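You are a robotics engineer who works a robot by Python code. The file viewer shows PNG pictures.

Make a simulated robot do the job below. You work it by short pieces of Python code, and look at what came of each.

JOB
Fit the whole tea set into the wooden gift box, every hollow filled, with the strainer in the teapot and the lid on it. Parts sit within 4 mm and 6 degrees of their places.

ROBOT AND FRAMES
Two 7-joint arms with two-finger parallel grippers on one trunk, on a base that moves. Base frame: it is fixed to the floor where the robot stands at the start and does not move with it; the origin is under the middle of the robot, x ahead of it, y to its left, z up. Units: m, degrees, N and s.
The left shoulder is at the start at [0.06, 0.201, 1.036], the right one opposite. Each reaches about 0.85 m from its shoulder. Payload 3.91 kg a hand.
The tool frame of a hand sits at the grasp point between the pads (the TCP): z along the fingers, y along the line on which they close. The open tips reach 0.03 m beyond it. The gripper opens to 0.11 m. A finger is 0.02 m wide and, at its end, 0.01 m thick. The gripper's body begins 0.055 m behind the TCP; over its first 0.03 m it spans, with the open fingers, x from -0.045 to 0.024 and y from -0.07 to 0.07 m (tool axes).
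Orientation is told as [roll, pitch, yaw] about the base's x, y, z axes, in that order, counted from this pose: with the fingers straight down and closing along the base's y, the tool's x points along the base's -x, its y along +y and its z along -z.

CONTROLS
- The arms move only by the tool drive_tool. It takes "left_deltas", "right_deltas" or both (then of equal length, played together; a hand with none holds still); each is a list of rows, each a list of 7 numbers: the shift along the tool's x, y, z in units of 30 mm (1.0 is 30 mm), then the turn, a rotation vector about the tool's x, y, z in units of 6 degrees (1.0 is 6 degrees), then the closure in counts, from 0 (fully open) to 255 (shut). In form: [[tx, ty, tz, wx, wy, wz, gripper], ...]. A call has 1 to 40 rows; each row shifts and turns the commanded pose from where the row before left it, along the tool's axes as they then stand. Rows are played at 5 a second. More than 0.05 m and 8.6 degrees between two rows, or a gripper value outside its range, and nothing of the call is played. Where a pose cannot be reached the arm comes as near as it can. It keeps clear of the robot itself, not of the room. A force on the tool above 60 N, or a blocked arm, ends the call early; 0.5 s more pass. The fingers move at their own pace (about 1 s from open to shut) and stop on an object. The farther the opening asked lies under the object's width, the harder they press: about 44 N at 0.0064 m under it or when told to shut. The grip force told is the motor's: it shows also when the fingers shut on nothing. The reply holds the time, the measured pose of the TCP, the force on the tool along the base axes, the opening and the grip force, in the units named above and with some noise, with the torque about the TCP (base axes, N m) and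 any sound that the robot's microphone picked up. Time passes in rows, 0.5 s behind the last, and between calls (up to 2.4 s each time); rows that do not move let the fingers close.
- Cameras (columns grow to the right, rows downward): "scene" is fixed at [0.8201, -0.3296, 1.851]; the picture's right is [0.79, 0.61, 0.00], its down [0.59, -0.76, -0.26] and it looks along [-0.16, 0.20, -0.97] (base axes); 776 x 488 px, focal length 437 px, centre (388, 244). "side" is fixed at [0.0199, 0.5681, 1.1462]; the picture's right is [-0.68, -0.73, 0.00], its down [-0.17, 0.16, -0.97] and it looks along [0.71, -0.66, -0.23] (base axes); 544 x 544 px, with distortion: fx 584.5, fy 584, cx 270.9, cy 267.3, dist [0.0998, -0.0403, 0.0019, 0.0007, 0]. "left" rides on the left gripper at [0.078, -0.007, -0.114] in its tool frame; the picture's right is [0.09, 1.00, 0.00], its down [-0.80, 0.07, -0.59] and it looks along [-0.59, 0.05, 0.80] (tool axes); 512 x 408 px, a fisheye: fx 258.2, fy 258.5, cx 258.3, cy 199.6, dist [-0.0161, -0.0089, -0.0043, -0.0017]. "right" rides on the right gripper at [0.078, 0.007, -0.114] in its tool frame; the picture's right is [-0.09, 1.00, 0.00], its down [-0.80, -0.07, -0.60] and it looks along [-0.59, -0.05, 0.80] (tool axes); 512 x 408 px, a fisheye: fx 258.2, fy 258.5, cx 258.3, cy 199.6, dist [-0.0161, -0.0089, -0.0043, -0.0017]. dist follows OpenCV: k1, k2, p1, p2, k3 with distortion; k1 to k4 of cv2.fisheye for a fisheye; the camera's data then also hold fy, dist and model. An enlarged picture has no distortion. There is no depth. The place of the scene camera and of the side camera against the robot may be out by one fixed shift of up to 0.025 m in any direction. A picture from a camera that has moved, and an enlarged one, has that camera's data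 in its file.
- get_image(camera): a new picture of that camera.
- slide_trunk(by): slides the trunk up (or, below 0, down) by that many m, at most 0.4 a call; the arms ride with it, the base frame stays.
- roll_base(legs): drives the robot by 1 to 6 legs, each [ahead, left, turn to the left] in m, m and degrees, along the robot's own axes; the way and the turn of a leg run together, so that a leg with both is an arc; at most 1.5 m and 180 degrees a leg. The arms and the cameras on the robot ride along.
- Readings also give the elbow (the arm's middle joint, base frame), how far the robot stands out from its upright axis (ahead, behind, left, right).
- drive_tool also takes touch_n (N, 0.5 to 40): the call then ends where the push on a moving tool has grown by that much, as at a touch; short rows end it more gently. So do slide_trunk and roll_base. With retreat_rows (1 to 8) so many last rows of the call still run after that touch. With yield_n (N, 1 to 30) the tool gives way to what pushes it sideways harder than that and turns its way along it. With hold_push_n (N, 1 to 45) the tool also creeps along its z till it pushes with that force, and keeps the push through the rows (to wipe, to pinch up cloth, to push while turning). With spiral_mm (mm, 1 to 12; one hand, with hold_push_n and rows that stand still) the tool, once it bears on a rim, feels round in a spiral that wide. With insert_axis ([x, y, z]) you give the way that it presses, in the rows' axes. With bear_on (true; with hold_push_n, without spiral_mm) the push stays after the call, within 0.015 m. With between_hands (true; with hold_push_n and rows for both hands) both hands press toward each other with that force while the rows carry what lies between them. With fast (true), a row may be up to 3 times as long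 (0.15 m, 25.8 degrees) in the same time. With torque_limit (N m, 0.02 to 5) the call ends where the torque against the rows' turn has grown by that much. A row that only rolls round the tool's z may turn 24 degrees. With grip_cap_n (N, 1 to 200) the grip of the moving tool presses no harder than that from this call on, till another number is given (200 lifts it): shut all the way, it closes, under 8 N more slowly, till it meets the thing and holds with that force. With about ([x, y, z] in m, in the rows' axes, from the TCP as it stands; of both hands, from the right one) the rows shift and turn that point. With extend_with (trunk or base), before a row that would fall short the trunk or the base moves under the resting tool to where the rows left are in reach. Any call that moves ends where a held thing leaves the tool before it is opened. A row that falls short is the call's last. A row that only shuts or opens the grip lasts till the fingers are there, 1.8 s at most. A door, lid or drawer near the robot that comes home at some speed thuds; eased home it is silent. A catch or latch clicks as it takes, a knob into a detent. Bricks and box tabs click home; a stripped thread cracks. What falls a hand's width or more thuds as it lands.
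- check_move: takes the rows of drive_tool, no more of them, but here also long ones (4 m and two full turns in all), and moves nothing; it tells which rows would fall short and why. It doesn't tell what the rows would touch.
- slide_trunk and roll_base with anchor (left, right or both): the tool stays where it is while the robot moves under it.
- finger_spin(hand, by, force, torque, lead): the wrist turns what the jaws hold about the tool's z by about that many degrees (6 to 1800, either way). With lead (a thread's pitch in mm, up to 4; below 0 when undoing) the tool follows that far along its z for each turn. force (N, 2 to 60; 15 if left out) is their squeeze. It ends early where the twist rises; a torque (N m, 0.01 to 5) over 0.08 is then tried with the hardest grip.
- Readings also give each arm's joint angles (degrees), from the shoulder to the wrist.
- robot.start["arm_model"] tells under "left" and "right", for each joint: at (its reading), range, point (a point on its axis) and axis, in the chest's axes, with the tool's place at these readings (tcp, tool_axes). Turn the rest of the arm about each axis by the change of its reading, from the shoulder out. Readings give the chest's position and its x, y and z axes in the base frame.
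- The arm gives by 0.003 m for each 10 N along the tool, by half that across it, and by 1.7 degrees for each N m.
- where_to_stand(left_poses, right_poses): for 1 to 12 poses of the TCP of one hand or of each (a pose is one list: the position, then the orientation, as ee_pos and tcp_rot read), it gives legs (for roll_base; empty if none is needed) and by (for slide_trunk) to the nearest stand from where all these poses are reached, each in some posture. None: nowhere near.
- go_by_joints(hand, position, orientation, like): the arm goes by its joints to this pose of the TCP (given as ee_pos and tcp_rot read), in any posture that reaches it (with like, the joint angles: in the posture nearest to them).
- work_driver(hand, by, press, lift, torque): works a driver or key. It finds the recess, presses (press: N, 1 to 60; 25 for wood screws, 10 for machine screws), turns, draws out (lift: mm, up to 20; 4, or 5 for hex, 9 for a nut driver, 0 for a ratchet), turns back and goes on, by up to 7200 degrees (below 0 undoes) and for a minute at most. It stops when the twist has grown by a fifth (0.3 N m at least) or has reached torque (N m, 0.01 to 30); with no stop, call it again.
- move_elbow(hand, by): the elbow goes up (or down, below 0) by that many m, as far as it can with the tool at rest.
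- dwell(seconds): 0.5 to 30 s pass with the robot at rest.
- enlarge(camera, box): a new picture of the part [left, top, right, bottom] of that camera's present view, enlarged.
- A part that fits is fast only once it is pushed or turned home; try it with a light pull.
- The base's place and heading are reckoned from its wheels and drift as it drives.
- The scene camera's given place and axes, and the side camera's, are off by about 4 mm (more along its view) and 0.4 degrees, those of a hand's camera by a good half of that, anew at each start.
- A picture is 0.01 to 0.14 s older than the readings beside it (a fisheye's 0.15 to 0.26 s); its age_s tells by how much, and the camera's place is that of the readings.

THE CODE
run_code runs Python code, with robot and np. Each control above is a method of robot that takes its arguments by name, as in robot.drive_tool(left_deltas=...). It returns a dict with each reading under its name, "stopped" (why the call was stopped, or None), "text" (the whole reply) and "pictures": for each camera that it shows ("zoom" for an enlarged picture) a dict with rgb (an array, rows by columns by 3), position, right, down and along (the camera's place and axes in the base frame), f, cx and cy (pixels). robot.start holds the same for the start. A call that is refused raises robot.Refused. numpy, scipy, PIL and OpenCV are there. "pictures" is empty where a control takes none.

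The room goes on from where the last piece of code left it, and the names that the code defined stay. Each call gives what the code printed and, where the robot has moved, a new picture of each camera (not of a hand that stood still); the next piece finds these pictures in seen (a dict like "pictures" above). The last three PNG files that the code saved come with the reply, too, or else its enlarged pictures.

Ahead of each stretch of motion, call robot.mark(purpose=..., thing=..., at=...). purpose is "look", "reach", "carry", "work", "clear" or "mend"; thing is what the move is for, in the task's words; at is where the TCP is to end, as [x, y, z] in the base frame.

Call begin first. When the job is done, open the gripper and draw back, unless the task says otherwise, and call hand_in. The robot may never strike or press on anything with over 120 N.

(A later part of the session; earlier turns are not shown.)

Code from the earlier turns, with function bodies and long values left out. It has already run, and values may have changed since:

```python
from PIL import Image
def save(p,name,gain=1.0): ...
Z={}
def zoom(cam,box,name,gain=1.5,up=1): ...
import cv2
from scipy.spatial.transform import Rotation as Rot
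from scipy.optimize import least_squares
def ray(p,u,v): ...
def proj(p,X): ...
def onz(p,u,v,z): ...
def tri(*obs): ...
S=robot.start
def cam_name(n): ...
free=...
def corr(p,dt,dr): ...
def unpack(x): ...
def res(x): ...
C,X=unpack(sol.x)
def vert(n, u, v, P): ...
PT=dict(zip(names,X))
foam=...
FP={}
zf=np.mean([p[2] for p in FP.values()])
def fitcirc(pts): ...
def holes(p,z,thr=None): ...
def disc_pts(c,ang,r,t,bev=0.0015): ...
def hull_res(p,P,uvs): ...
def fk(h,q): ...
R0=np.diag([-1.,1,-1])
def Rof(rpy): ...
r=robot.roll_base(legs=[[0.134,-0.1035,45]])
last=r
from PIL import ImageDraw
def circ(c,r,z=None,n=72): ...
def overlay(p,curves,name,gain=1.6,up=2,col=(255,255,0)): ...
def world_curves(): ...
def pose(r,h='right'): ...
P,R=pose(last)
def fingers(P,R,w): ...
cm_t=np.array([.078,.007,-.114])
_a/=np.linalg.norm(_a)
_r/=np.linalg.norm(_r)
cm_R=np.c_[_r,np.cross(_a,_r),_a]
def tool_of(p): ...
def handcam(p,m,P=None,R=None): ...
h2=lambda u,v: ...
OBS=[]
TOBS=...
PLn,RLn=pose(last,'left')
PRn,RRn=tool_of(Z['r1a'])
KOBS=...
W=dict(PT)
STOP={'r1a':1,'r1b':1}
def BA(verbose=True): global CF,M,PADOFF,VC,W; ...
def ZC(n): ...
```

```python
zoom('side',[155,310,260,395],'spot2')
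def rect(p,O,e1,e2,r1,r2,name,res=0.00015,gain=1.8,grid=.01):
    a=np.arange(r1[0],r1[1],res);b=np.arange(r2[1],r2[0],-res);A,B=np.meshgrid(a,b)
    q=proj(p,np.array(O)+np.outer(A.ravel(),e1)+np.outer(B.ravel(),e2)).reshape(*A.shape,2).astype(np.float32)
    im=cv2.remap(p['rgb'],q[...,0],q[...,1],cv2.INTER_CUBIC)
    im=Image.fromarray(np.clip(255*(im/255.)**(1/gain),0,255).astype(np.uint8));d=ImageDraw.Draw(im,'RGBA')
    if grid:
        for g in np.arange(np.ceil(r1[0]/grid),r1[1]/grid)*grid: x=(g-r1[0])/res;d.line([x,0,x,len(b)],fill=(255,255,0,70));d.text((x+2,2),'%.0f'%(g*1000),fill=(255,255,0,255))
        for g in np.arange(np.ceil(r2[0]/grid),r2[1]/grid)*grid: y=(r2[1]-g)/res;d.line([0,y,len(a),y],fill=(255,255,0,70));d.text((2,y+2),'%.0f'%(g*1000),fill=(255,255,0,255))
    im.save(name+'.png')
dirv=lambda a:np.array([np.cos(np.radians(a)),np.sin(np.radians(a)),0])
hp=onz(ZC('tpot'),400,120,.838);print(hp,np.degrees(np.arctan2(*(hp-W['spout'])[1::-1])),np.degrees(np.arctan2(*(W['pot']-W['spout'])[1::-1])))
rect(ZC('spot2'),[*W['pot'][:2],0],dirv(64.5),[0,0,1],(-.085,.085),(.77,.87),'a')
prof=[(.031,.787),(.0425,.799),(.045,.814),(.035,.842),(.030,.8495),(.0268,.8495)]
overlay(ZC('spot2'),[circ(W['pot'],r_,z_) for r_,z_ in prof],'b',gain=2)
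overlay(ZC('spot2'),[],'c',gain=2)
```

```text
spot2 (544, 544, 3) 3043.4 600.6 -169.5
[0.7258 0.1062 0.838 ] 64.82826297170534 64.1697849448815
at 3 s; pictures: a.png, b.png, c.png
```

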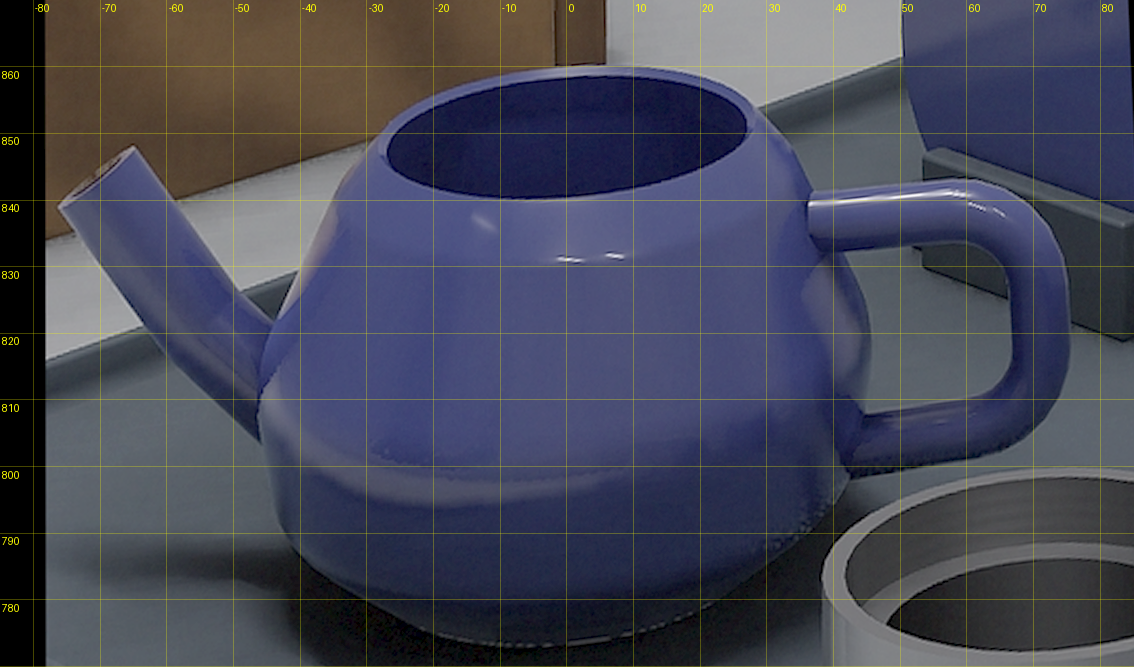

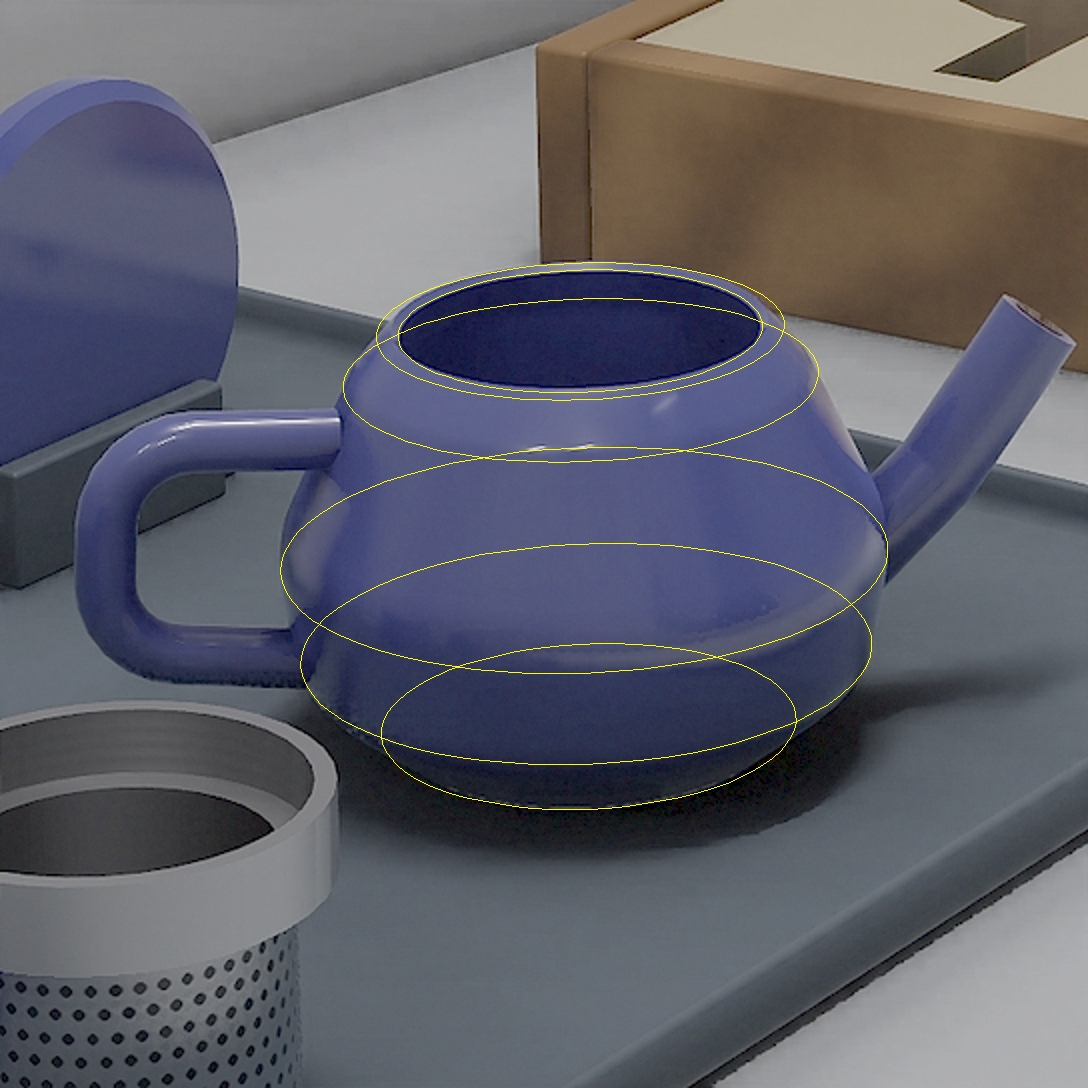

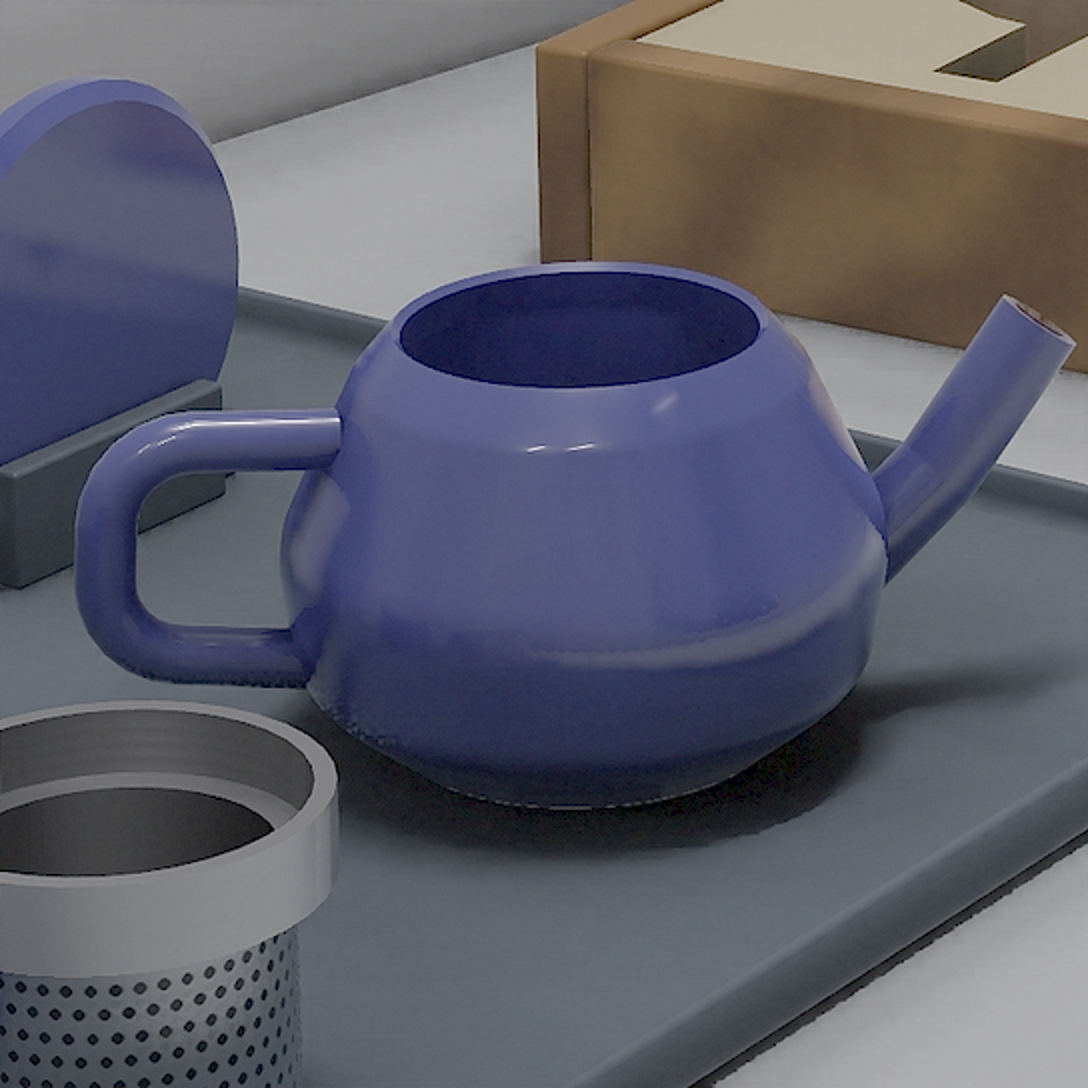

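```python
from scipy.spatial.transform import Slerp
from scipy.ndimage import gaussian_filter1d
cnt=lambda w:float(np.clip(255*(1-w/.11),0,255))
def now():
    return tool_of(robot.get_image(camera='right')['pictures']['right'])
def rpy(R): return Rot.from_matrix(R@R0).as_euler('xyz',degrees=True)
def torows(P,R,Ps,Rs,gs):
    rows=[]
    for p,r_,g in zip(Ps,Rs,gs):
        rows.append([*map(float,R.T@(p-P)/.03),*map(float,np.degrees(Rot.from_matrix(R.T@r_).as_rotvec())/6),float(g)]);P,R=p,r_
    return rows
def plan(pts,ori,g0,g1=None,step=.04,rad=.03,turn=(0,1),gspan=(0,.8),start=None,n=None,ease=True):
    """flowing path through pts (corners rounded by rad), turning and setting the fingers on the way"""
    P,R=start or now();g1=g0 if g1 is None else g1
    pts=[P]+[np.array(p,float) for p in pts];dense=[pts[0]]
    rads=rad if hasattr(rad,'__len__') else [rad]*len(pts)
    for i,(a,b,c) in enumerate(zip(pts,pts[1:],pts[2:])):
        la,lc=np.linalg.norm(a-b),np.linalg.norm(c-b)
        p0=b+(a-b)/la*min(rads[i],la*(1 if i==0 else .5));p2=b+(c-b)/lc*min(rads[i],lc*(1 if i==len(pts)-3 else .5))
        dense+=[(1-t)**2*p0+2*t*(1-t)*b+t*t*p2 for t in np.linspace(0,1,20)]
    dense=np.array(dense+[pts[-1]]);s=np.r_[0,np.cumsum(np.linalg.norm(np.diff(dense,axis=0),axis=1)+1e-12)];L=s[-1]
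    R1=R if ori is None else (ori if np.ndim(ori)==2 else Rof([0,0,ori]));sl=Slerp([0,1],Rot.from_matrix([R,R1]))
    sm=lambda u,a,b:np.clip((u-a)/(b-a),0,1)
    for N in ([n] if n else range(1,41)):
        t=np.arange(1,N+1)/N
        if ease:
            v=np.minimum(1,np.minimum(np.arange(N)+.6,N-np.arange(N)-.4)/min(3.,N/2+.1));u=np.cumsum(v)/v.sum()
        else: u=t
        Ps=np.stack([np.interp(u*L,s,dense[:,i]) for i in range(3)],1)
        rows=torows(P,R,Ps,sl(sm(u,*turn)).as_matrix(),g0+(g1-g0)*sm(u,*gspan));A=np.array(rows)
        if np.linalg.norm(A[:,:3],axis=1).max()*.03<=step and np.linalg.norm(A[:,3:6],axis=1).max()*6<=7.5: break
    return rows
LOG=[]
def go(rows,**kw):
    global last
    last=robot.drive_tool(right_deltas=rows,**kw);P,R=now();LOG.append((last['right_ee_pos'],last['right_tcp_rot'],P,R))
    print('rows',len(rows),'stopped',last['stopped'],'| t',last['time_s'],'read',last['right_ee_pos'],last['right_tcp_rot'],'cam',P,np.round(rpy(R),2))
    print('  F',last['right_contact_force'],'M',last['right_moment'],'w',last['right_gripper_width'],'gf',last['right_grip_force'],'q',last['right_joint angles'],'chest',last['chest position'])
    extra=[l for l in last['text'].split('\n') if not l.startswith(('left_','right_ee','right_tcp','right_contact','right_moment','right_grip','right_joint','right_elbow','time_s','trunk','robot x','stands','chest'))]
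    if extra: print('  ',extra)
    return last
up=lambda z:np.array([0,0,z])
at=lambda p,z:np.array([p[0],p[1],z])
HA=64.5
G=at(W['pot']+.062*dirv(HA),.853)
P,R=now()
tour=[(G,HA),(at([.82,-.149],.86),108),(at(W['str'],.855),100),(at(W['knob'],.838),100),(at([.888,-.308],.86),108),(at([.862,-.375],.86),108),(at([.79,.172],.87),105)]
print(robot.check_move(right_deltas=torows(P,R,[t[0] for t in tour],[Rof([0,0,t[1]]) for t in tour],[100]*7))['text'])
```

```text
every row is in reach
at 3 s; pictures: scene, side
```

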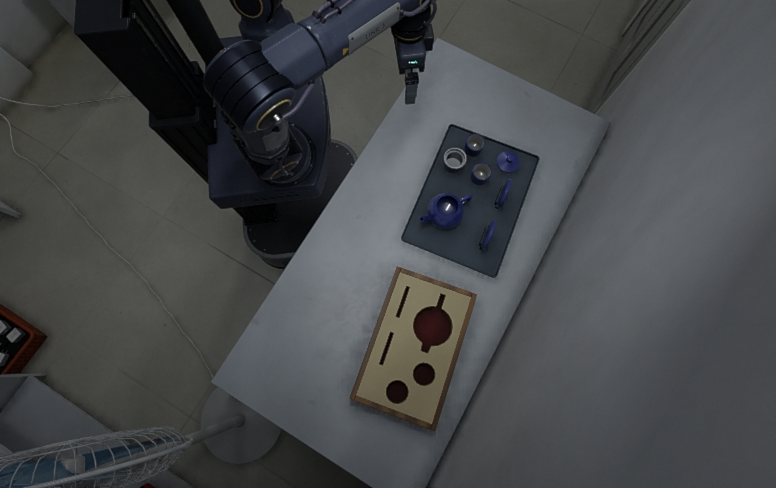

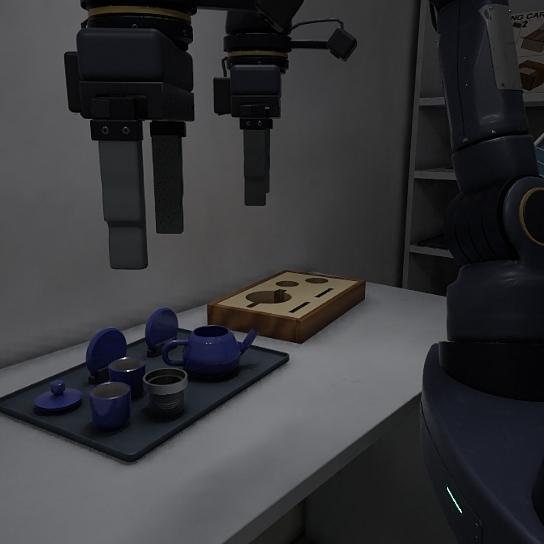

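```python
robot.mark(purpose='reach',thing='teapot',at=list(map(float,G)))
go(plan([at(G,.96),at(G,.90)],HA,0,cnt(.036),rad=.06,turn=(0,.85)))
def wc():
    return [circ(W['cupA'],.0248),circ(W['cupB'],.0248),circ(W['str'],.029),circ(W['pot'],.0268),W['spout'],W['knob']]+[np.array([W[a+k] for k in 'abdca']) for a in('s1','s2')]+[W[k] for k in('ha','hb','pa','pb','c1','c2')]
P,R=now()
hl=np.array([at(W['pot']+t*dirv(HA),.838) for t in (.037,.075)])
zoom('right',[150,20,370,250],'r2a');overlay(ZC('r2a'),wc()+[hl]+fingers(P,R,last['right_gripper_width']+2*PADOFF),'a')
zoom('side',[120,270,260,400],'s2a');overlay(ZC('s2a'),wc()+[hl]+fingers(P,R,last['right_gripper_width']+2*PADOFF),'b',gain=2)
```

```text
rows 12 stopped None | t 5.9 read [0.7252, 0.1015, 0.8992] [0.1, 0.2, 64.1] cam [0.7256 0.1012 0.8999] [-0.07  0.22 64.3 ]
  F [-0.3, -0.2, -0.1] M [-0.01, 0.03, -0.02] w 0.0359 gf 0.0 q [5.7, 34.6, -3.4, 90.7, -22.5, 53.8, -14.5] chest [0.1625, -0.0431, 1.0352]
   ["right joints allow a turn about the tool's z of: [250.0, -180.0]"]
r2a (512, 512, 3) 447.1 251.0 417.1
s2a (544, 544, 3) 2286.1 586.5 8.7
at 6 s; pictures: scene, right, side, a.png, s2a.png, b.png
```

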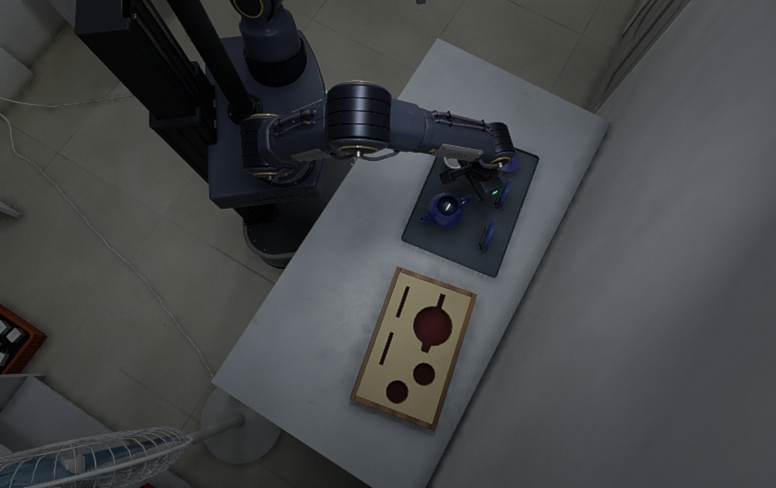

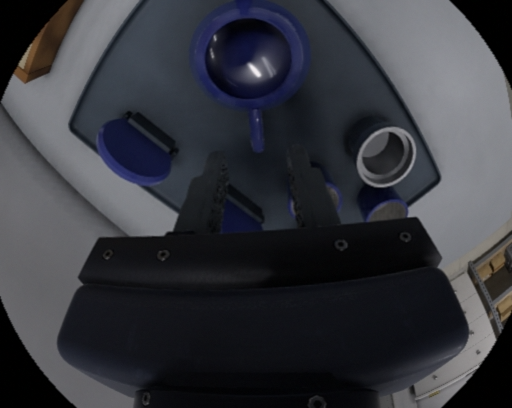

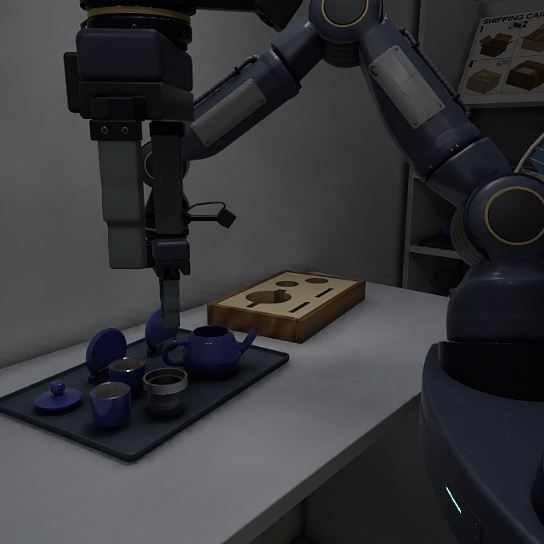

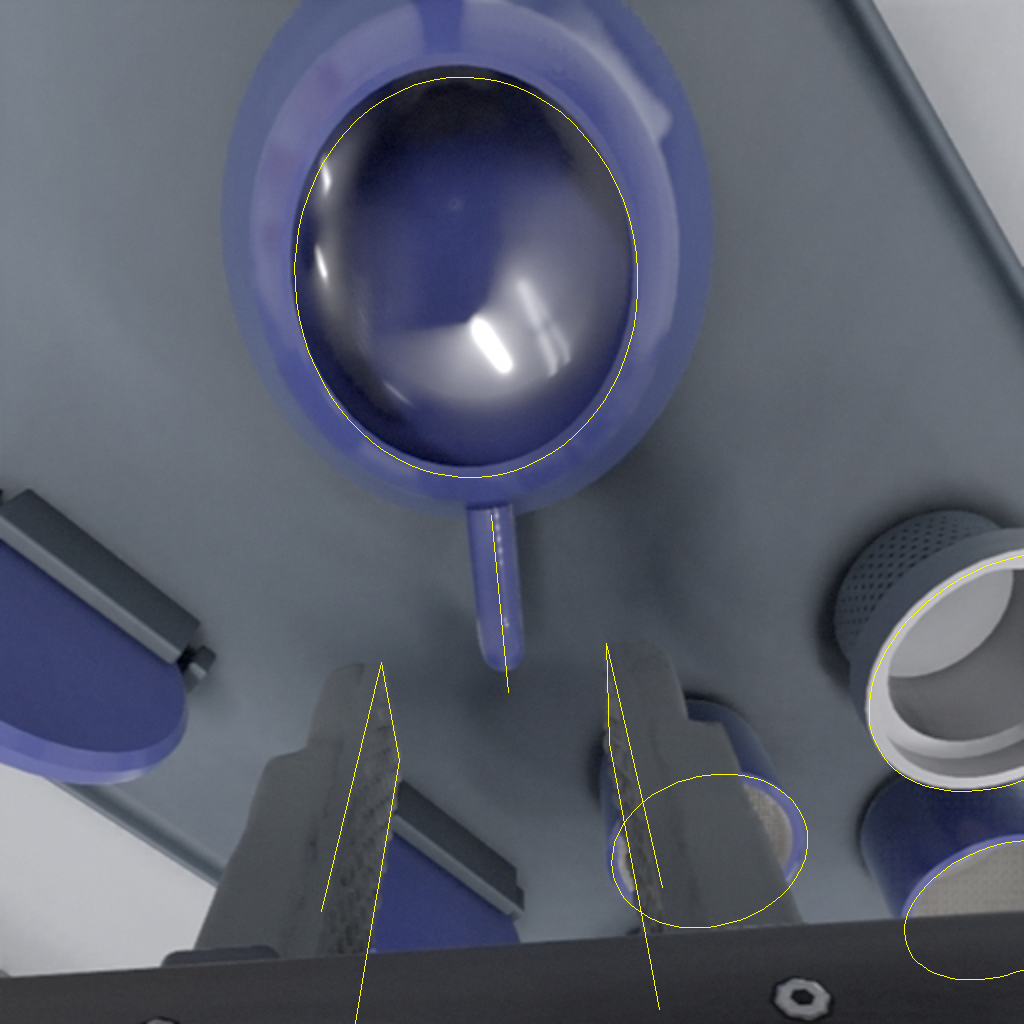

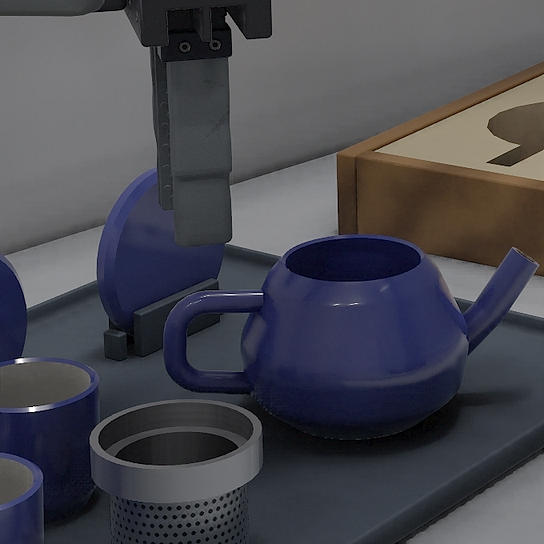

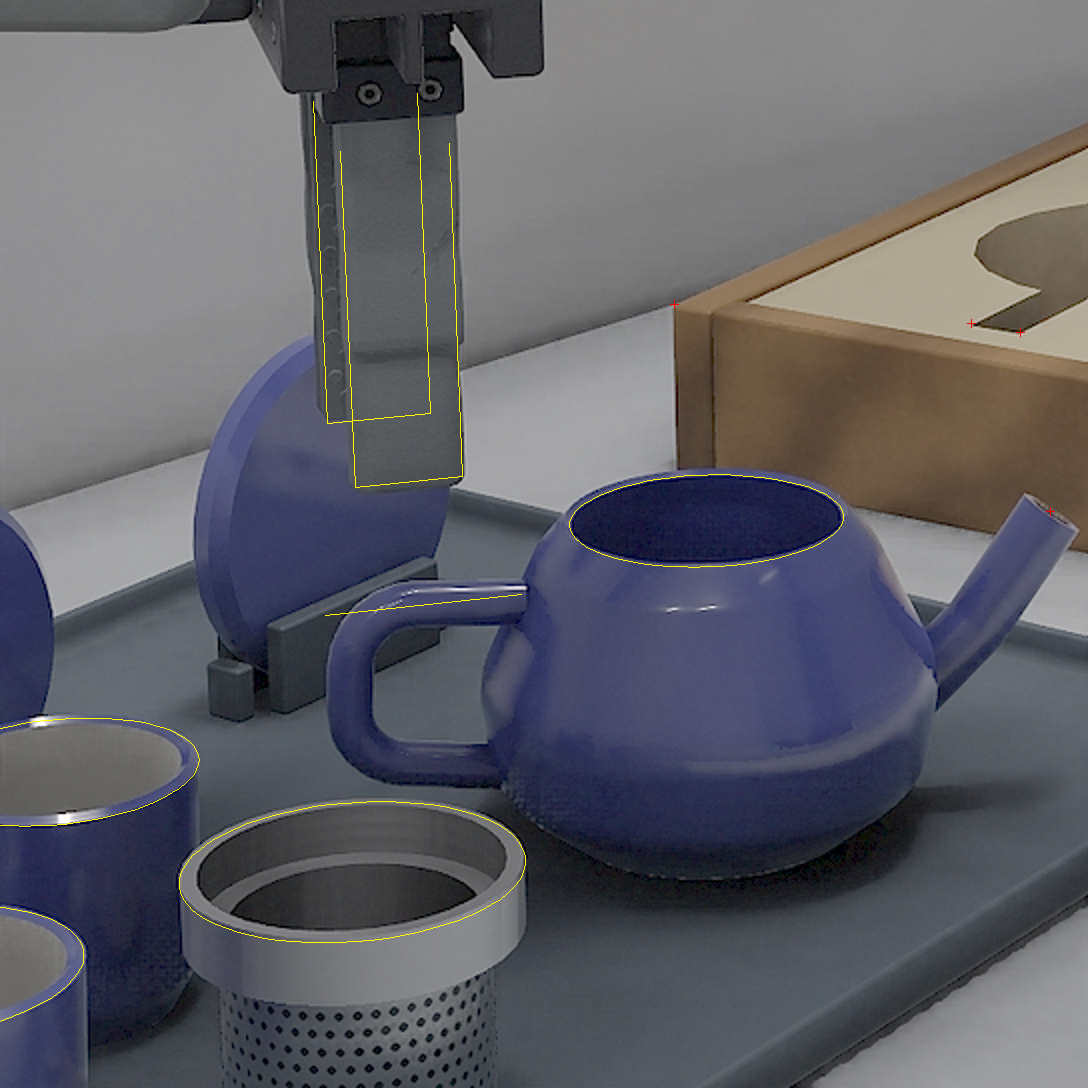

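```python
from scipy.ndimage import map_coordinates
def edges(p,pts,nrm,win=.003,ch=None,sign=0):
    ts=np.linspace(-win,win,61);img=cv2.GaussianBlur(np.sqrt(p['rgb'].astype(np.float32)),(0,0),.7);out=[]
    for X_,n_ in zip(pts,nrm):
        q=proj(p,X_+np.outer(ts,n_))
        if q.min()<2 or q[:,0].max()>img.shape[1]-3 or q[:,1].max()>img.shape[0]-3: continue
        v=np.stack([map_coordinates(img[...,c],[q[:,1],q[:,0]],order=1) for c in range(3)],1);d=gaussian_filter1d(v,1.5,axis=0,order=1,mode='nearest')
        s=np.linalg.norm(d,axis=1) if sign==0 else sign*(d@np.array(ch if ch is not None else [1,1,1]))
        i=np.argmax(s)
        if 1<i<59: out.append(np.r_[X_+ts[i]*n_,s[i]])
    return np.array(out)
def circfit(p,c,r,win=.003,ch=None,sign=0,arc=(0,360),fixr=False):
    c=np.array(c,float)
    for w_ in (win,min(win,.0012)):
        th=np.radians(np.linspace(*arc,90));n_=np.c_[np.cos(th),np.sin(th),0*th];e=edges(p,c+r*n_,n_,w_,ch,sign)
        e=e[e[:,3]>.3*np.median(e[:,3])]
        s=least_squares(lambda x:(np.linalg.norm(e[:,:2]-x[:2],axis=1)-(r if fixr else x[2]))*1000,[c[0],c[1],r],loss='cauchy',f_scale=.25,x_scale=.001)
        c[:2]=s.x[:2];r=r if fixr else s.x[2]
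    return c,round(r,5),round(float(np.median(np.abs(s.fun))),2),len(e)
def addcirc(k,n,r,sig=1.0,**kw):
    global OBS
    c,rr,e,N=circfit(ZC(n),W[k],r,**kw);print(k,n,c,rr,e,N)
    OBS=[o for o in OBS if not(o[0]==k and (o[1]==n or (n not in STOP and cam_name(o[1])==cam_name(n))))]+[(k,n,*proj(ZC(n),c)[0],sig)]
STOP['r2a']=2
zoom('right',[335,105,425,225],'r2b');STOP['r2b']=2
zoom('right',[85,100,190,195],'r2c');STOP['r2c']=2
zoom('right',[170,0,330,160],'r2d');STOP['r2d']=2
for n in('r2a','r1a','tpot','spot2'): addcirc('pot',n,.0268,sign=1,ch=[-.3,-.3,1])
for n in('r2b','r1a','tcups'): addcirc('str',n,.029,sign=-1,win=.002)
TOBS+=[('r2a',(.01,-1,.03),.0359,*h2(381,663)),('r2a',(.01,1,.03),.0359,*h2(606,643))]
KOBS+=[('s2a',P+R@[-.01,-.0195,.03],*h2(328,421),1.5),('s2a',P+R@[.01,.0195,.03],*h2(463,476),1.5)]
BA()
overlay(ZC('r2b'),wc(),'a');overlay(ZC('r2d'),wc(),'b')
```

```text
r2b (512, 512, 3) 886.2 -241.0 408.5
r2c (512, 512, 3) 859.1 744.8 477.4
r2d (512, 512, 3) 563.1 283.2 598.9
pot r2a [0.6986 0.045  0.8495] 0.02653 0.04 81
pot r1a [0.6989 0.0464 0.8495] 0.02617 0.26 90
pot tpot [0.6983 0.0468 0.8495] 0.02615 0.12 90
pot spot2 [0.6993 0.0463 0.8495] 0.02585 0.3 90
str r2b [0.6371 0.1694 0.8331] 0.02911 0.04 90
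str r1a [0.6382 0.1709 0.8331] 0.0293 0.15 90
str tcups [0.6366 0.1713 0.8331] 0.02907 0.05 90
cost 12.602239811451234 n 75 mount [-0.002   0.0003  0.002 ] [-0.0945 -0.0892  0.0651] sd [0.0005 0.0004 0.0007] odo [0.0001 0.0008] -0.6210207688351831 pad 0.0013884717028681051
worst [(('cupB', 'r1a'), array([-0.6,  1.2])), (('cupA', 'r1a'), array([-0.6, -0.9])), (('knob', 'r1a'), array([-0.8, -0.5])), (('str', 'r1a'), array([ 0.4, -0.7]))]
c1 [ 0.6889 -0.1463  0.8247] [0.001  0.001  0.0011]
c2 [ 0.8815 -0.085   0.825 ] [0.0011 0.0009 0.0012]
c3 [ 0.7861 -0.4531  0.8247] [0.0016 0.0017 0.0018]
c4 [ 0.9779 -0.3911  0.8256] [0.0017 0.0016 0.0018]
cupA [0.6538 0.2413 0.8311] [0.0007 0.0006 0.0008]
cupB [0.7131 0.1829 0.8307] [0.0007 0.0006 0.0008]
ha [ 0.8106 -0.1355  0.8234] [0.0009 0.0008 0.0009]
hb [ 0.8236 -0.1312  0.8235] [0.0009 0.0008 0.0009]
knob [0.75   0.2656 0.8188] [0.0008 0.0006 0.0009]
pa [ 0.852  -0.2723  0.8231] [0.0011 0.001  0.0011]
pb [ 0.8686 -0.2668  0.8232] [0.0011 0.001  0.0011]
pot [0.699  0.0459 0.8491] [0.0005 0.0004 0.0005]
s1a [ 0.7348 -0.1704  0.8234] [0.001  0.0009 0.0009]
s1b [ 0.744  -0.1672  0.8234] [0.001  0.0009 0.0009]
s1c [ 0.7588 -0.245   0.8232] [0.001 0.001 0.001]
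s1d [ 0.7678 -0.2418  0.823 ] [0.0011 0.001  0.001 ]
s2a [ 0.7693 -0.2794  0.8235] [0.0011 0.0011 0.0011]
s2b [ 0.7786 -0.2767  0.8237] [0.0011 0.0011 0.0011]
s2c [ 0.7932 -0.3542  0.8234] [0.0012 0.0012 0.0012]
s2d [ 0.8025 -0.3512  0.8232] [0.0012 0.0012 0.0013]
spout [ 0.6686 -0.0174  0.843 ] [0.0007 0.0006 0.0007]
str [0.6375 0.1704 0.8326] [0.0005 0.0005 0.0006]
at 6 s; pictures: r2d.png, a.png, b.png
```

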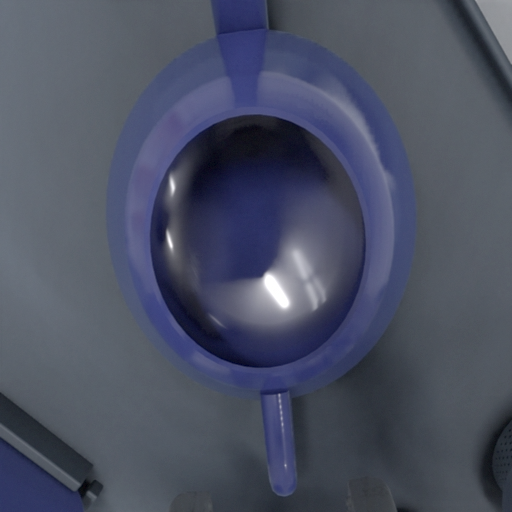

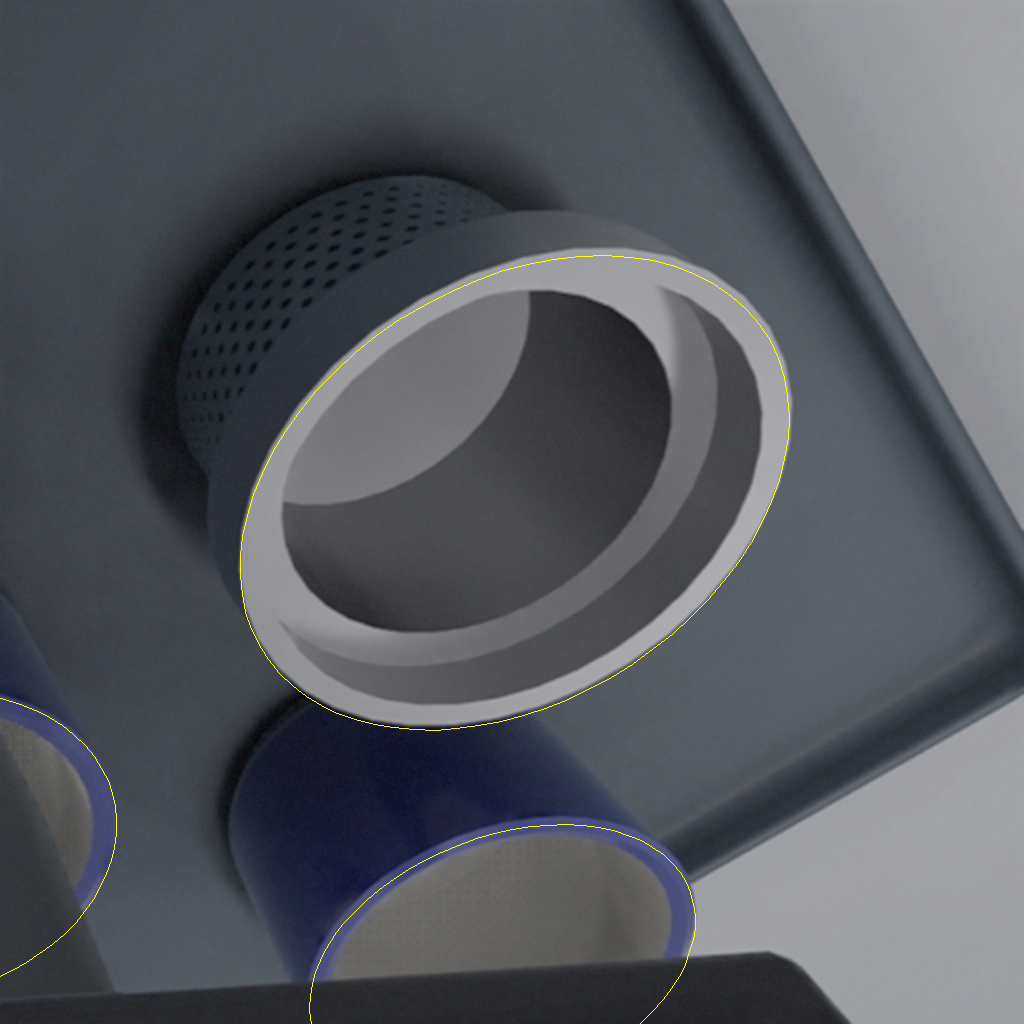

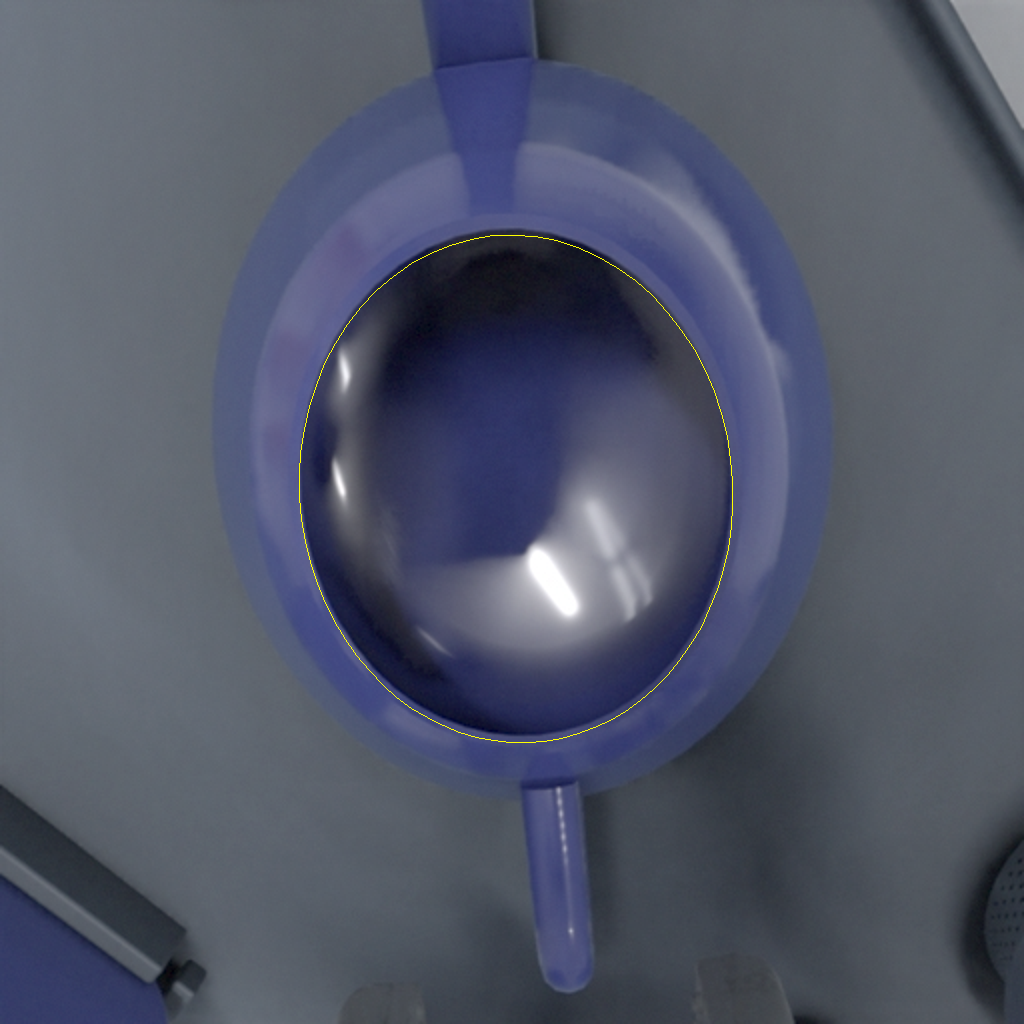

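```python
G=at(W['pot']+.0615*dirv(HA),.853)
robot.mark(purpose='reach',thing='teapot',at=list(map(float,G)))
still=lambda g,n=1:[[0,0,0,0,0,0,float(g)]]*n
go(plan([G],HA,cnt(.036),cnt(.026),step=.02)+still(255))
P,R=now()
zoom('right',[150,0,370,230],'r3a');overlay(ZC('r3a'),wc()+fingers(P,R,last['right_gripper_width']+2*PADOFF),'a')
zoom('side',[120,270,260,400],'s3a');overlay(ZC('s3a'),wc()+fingers(P,R,last['right_gripper_width']+2*PADOFF),'b',gain=2)
c=circfit(ZC('r3a'),W['pot'],.0265,sign=1,ch=[-.3,-.3,1]);print(c,R.T@(c[0]-P));pot_in_hand=R.T@(c[0]-P)
```

```text
rows 5 stopped None | t 7.8 read [0.7248, 0.1029, 0.854] [0.3, -0.3, 64.7] cam [0.7251 0.1013 0.8527] [ 0.31 -0.32 64.81]
  F [0.7, -0.3, 0.1] M [0.02, 0.01, 0.04] w 0.0088 gf 44.0 q [7.5, 39.2, -4.0, 92.5, -23.2, 46.8, -14.6] chest [0.1626, -0.0431, 1.0352]
   ["right joints allow a turn about the tool's z of: [250.0, -180.0]"]
r3a (512, 512, 3) 413.6 251.0 459.5
s3a (544, 544, 3) 2286.1 586.5 8.7
(array([0.6993, 0.0455, 0.8491]), np.float64(0.02629), 0.04, 90) [ 0.0616 -0.0005  0.0033]
at 8 s; pictures: scene, right, side, a.png, s3a.png, b.png
```

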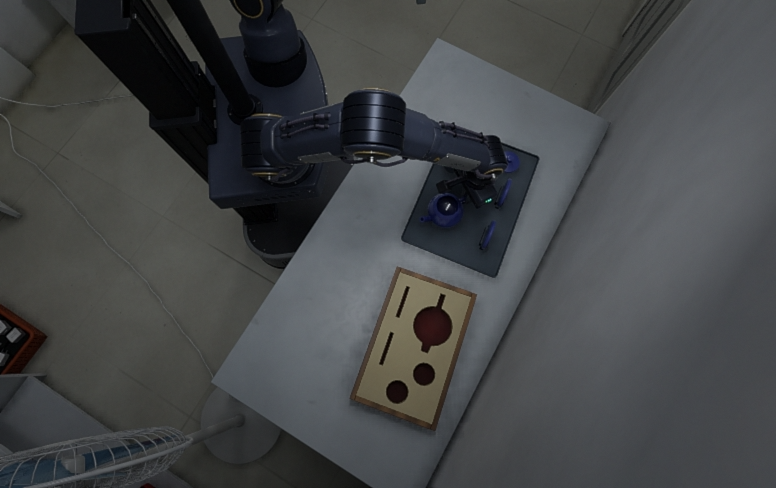

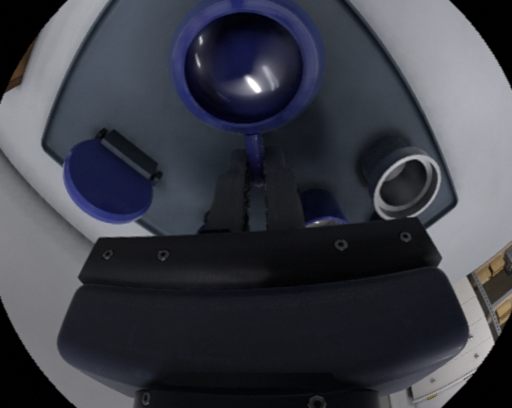

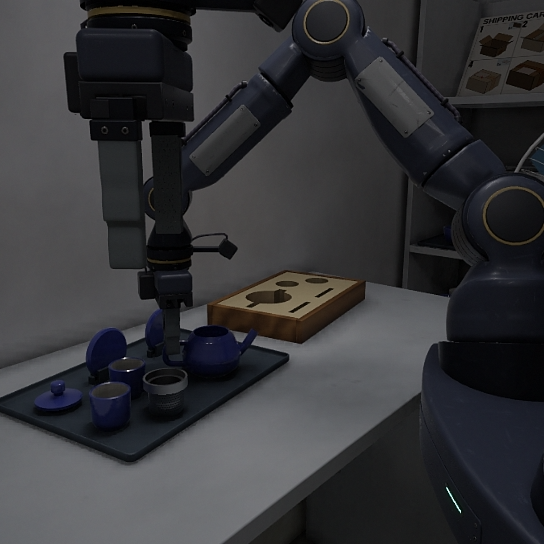

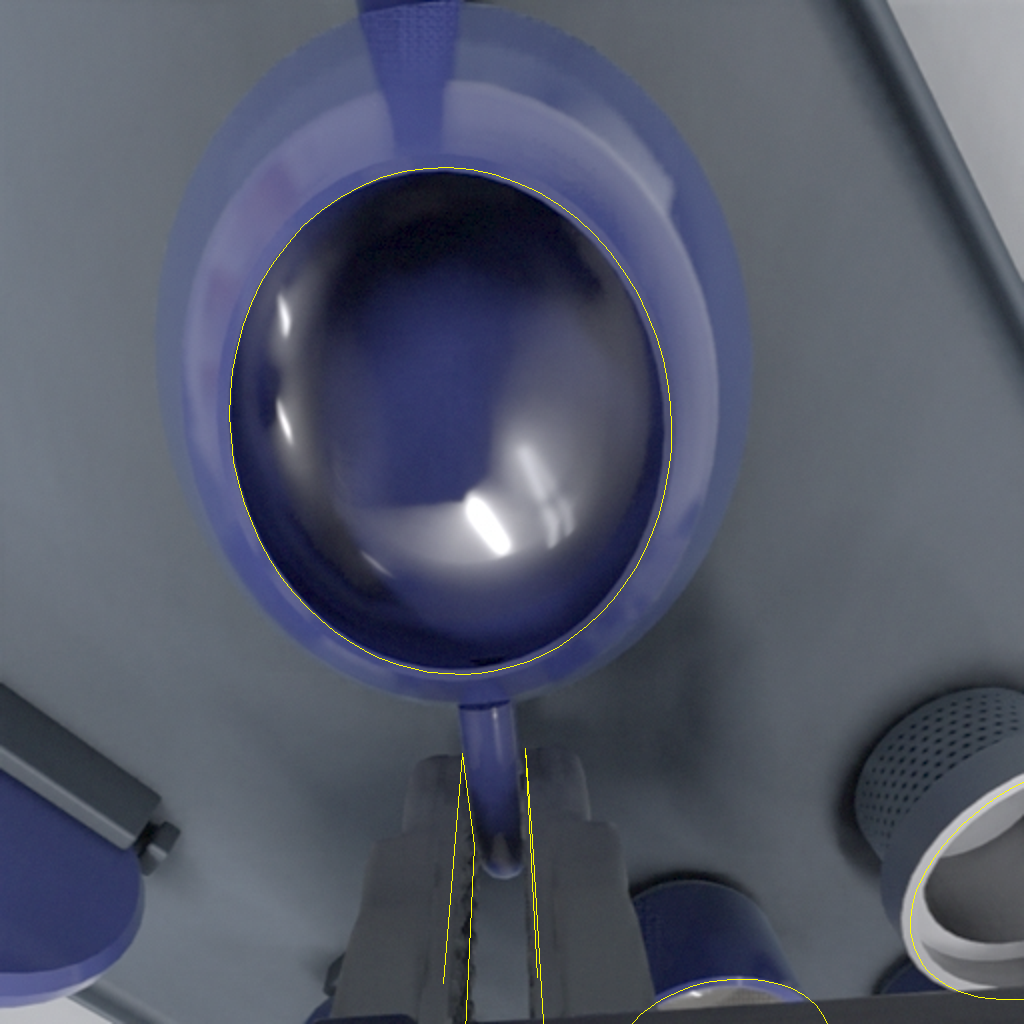

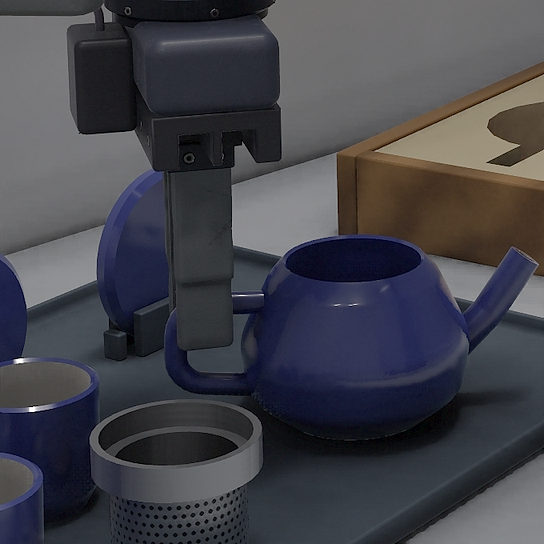

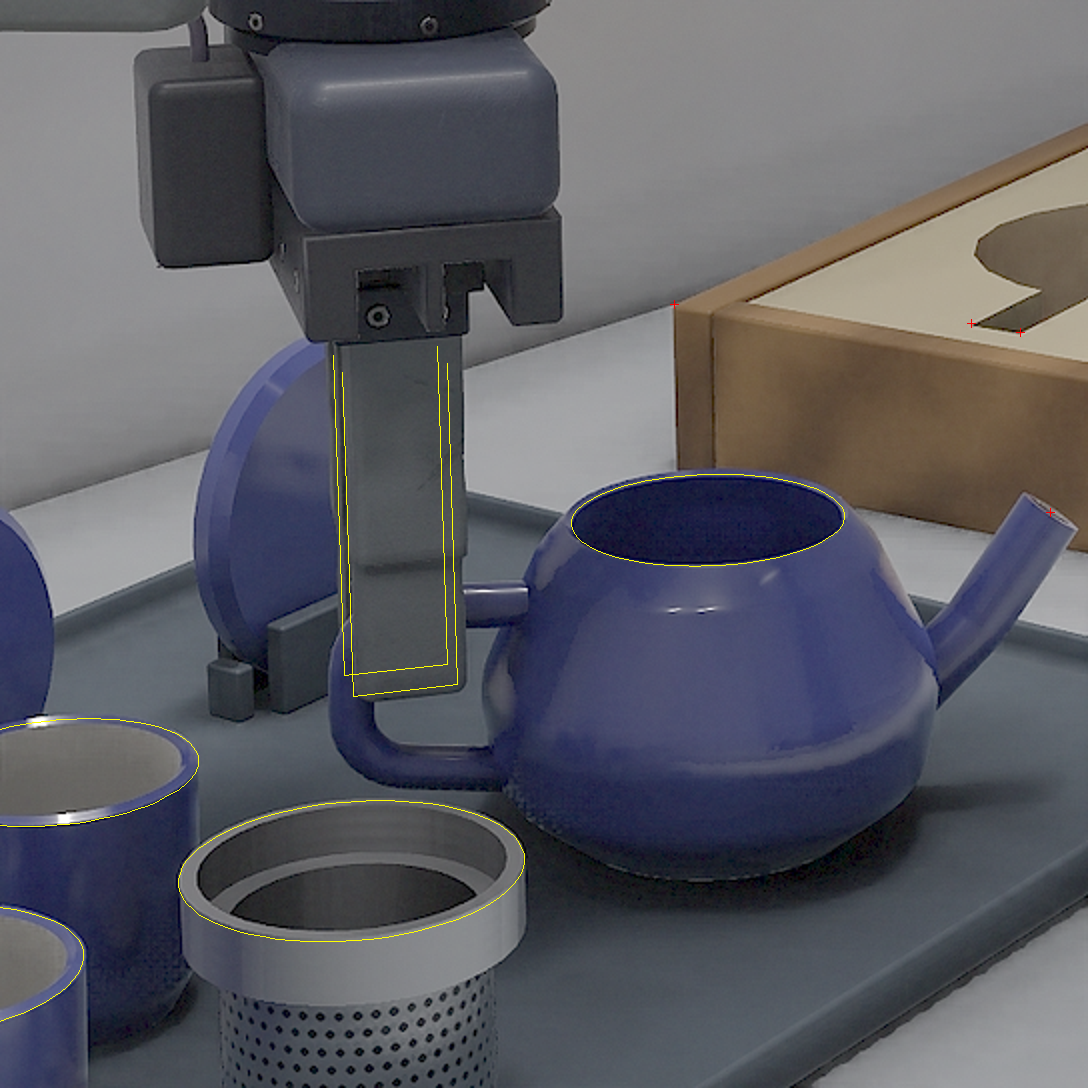

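```python
# hollow centres in the present frame
def rigid2d(A,B):
    A,B=np.array(A),np.array(B);a,b=A.mean(0),B.mean(0);H=(A-a)[:,:2].T@(B-b)[:,:2];t=np.arctan2(H[0,1]-H[1,0],H[0,0]+H[1,1]);Rz=Rot.from_rotvec([0,0,t]).as_matrix()
    return (lambda X:Rz@(np.array(X)-a)+b),np.degrees(t)
T,dt=rigid2d([FP[k] for k in FP],[W[k] for k in FP])
W['Hpot']=T([.843,-.2004,zf]);W['H1']=T([.8912,-.2999,zf]);W['H2']=T([.8663,-.3678,zf]);BA_=108.2+dt
print(W['Hpot'],W['H1'],W['H2'],BA_)
Gp=at(W['Hpot']+.0615*dirv(BA_),.859)
robot.mark(purpose='carry',thing='teapot',at=list(map(float,Gp)))
P,R=now()
go(plan([P+up(.035)],None,255,step=.015))
P,R=now()
zoom('right',[150,0,370,230],'r4a');overlay(ZC('r4a'),[circ(P+R@pot_in_hand,.0263)],'a')
zoom('side',[120,270,260,400],'s4a');overlay(ZC('s4a'),[circ(P+R@pot_in_hand,.0263),W['spout']+up(.035)],'b',gain=2)
c=circfit(ZC('r4a'),P+R@pot_in_hand,.0265,sign=1,ch=[-.3,-.3,1]);print(c,R.T@(c[0]-P))
```

```text
[ 0.8411 -0.2091  0.8233] [ 0.8882 -0.3091  0.8233] [ 0.8627 -0.3768  0.8233] 107.61699399023907
rows 4 stopped stopped in row 4 (right hand): the held thing left the tool; the commanded pose is now the measured one | t 9.1 read [0.7238, 0.1017, 0.8884] [0.3, -0.4, 64.7] cam [0.7242 0.1028 0.8885] [ 0.36 -0.25 64.72]
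  F [-0.2, 0.6, -0.2] M [0.0, 0.05, 0.01] w 0.0001 gf 33.1 q [6.3, 35.4, -3.4, 91.7, -22.4, 51.6, -15.1] chest [0.1625, -0.0431, 1.0352]
   ["right joints allow a turn about the tool's z of: [250.0, -180.0]", 'stopped in row 4 (right hand): the held thing left the tool; the commanded pose is now the measured one']
r4a (512, 512, 3) 413.6 251.0 459.5
s4a (544, 544, 3) 2286.1 586.5 8.7
(array([0.6985, 0.0445, 0.885 ]), np.float64(0.02627), 0.32, 67) [ 0.0638 -0.0016  0.0033]
at 9 s; pictures: scene, right, side, a.png, s4a.png, b.png
```

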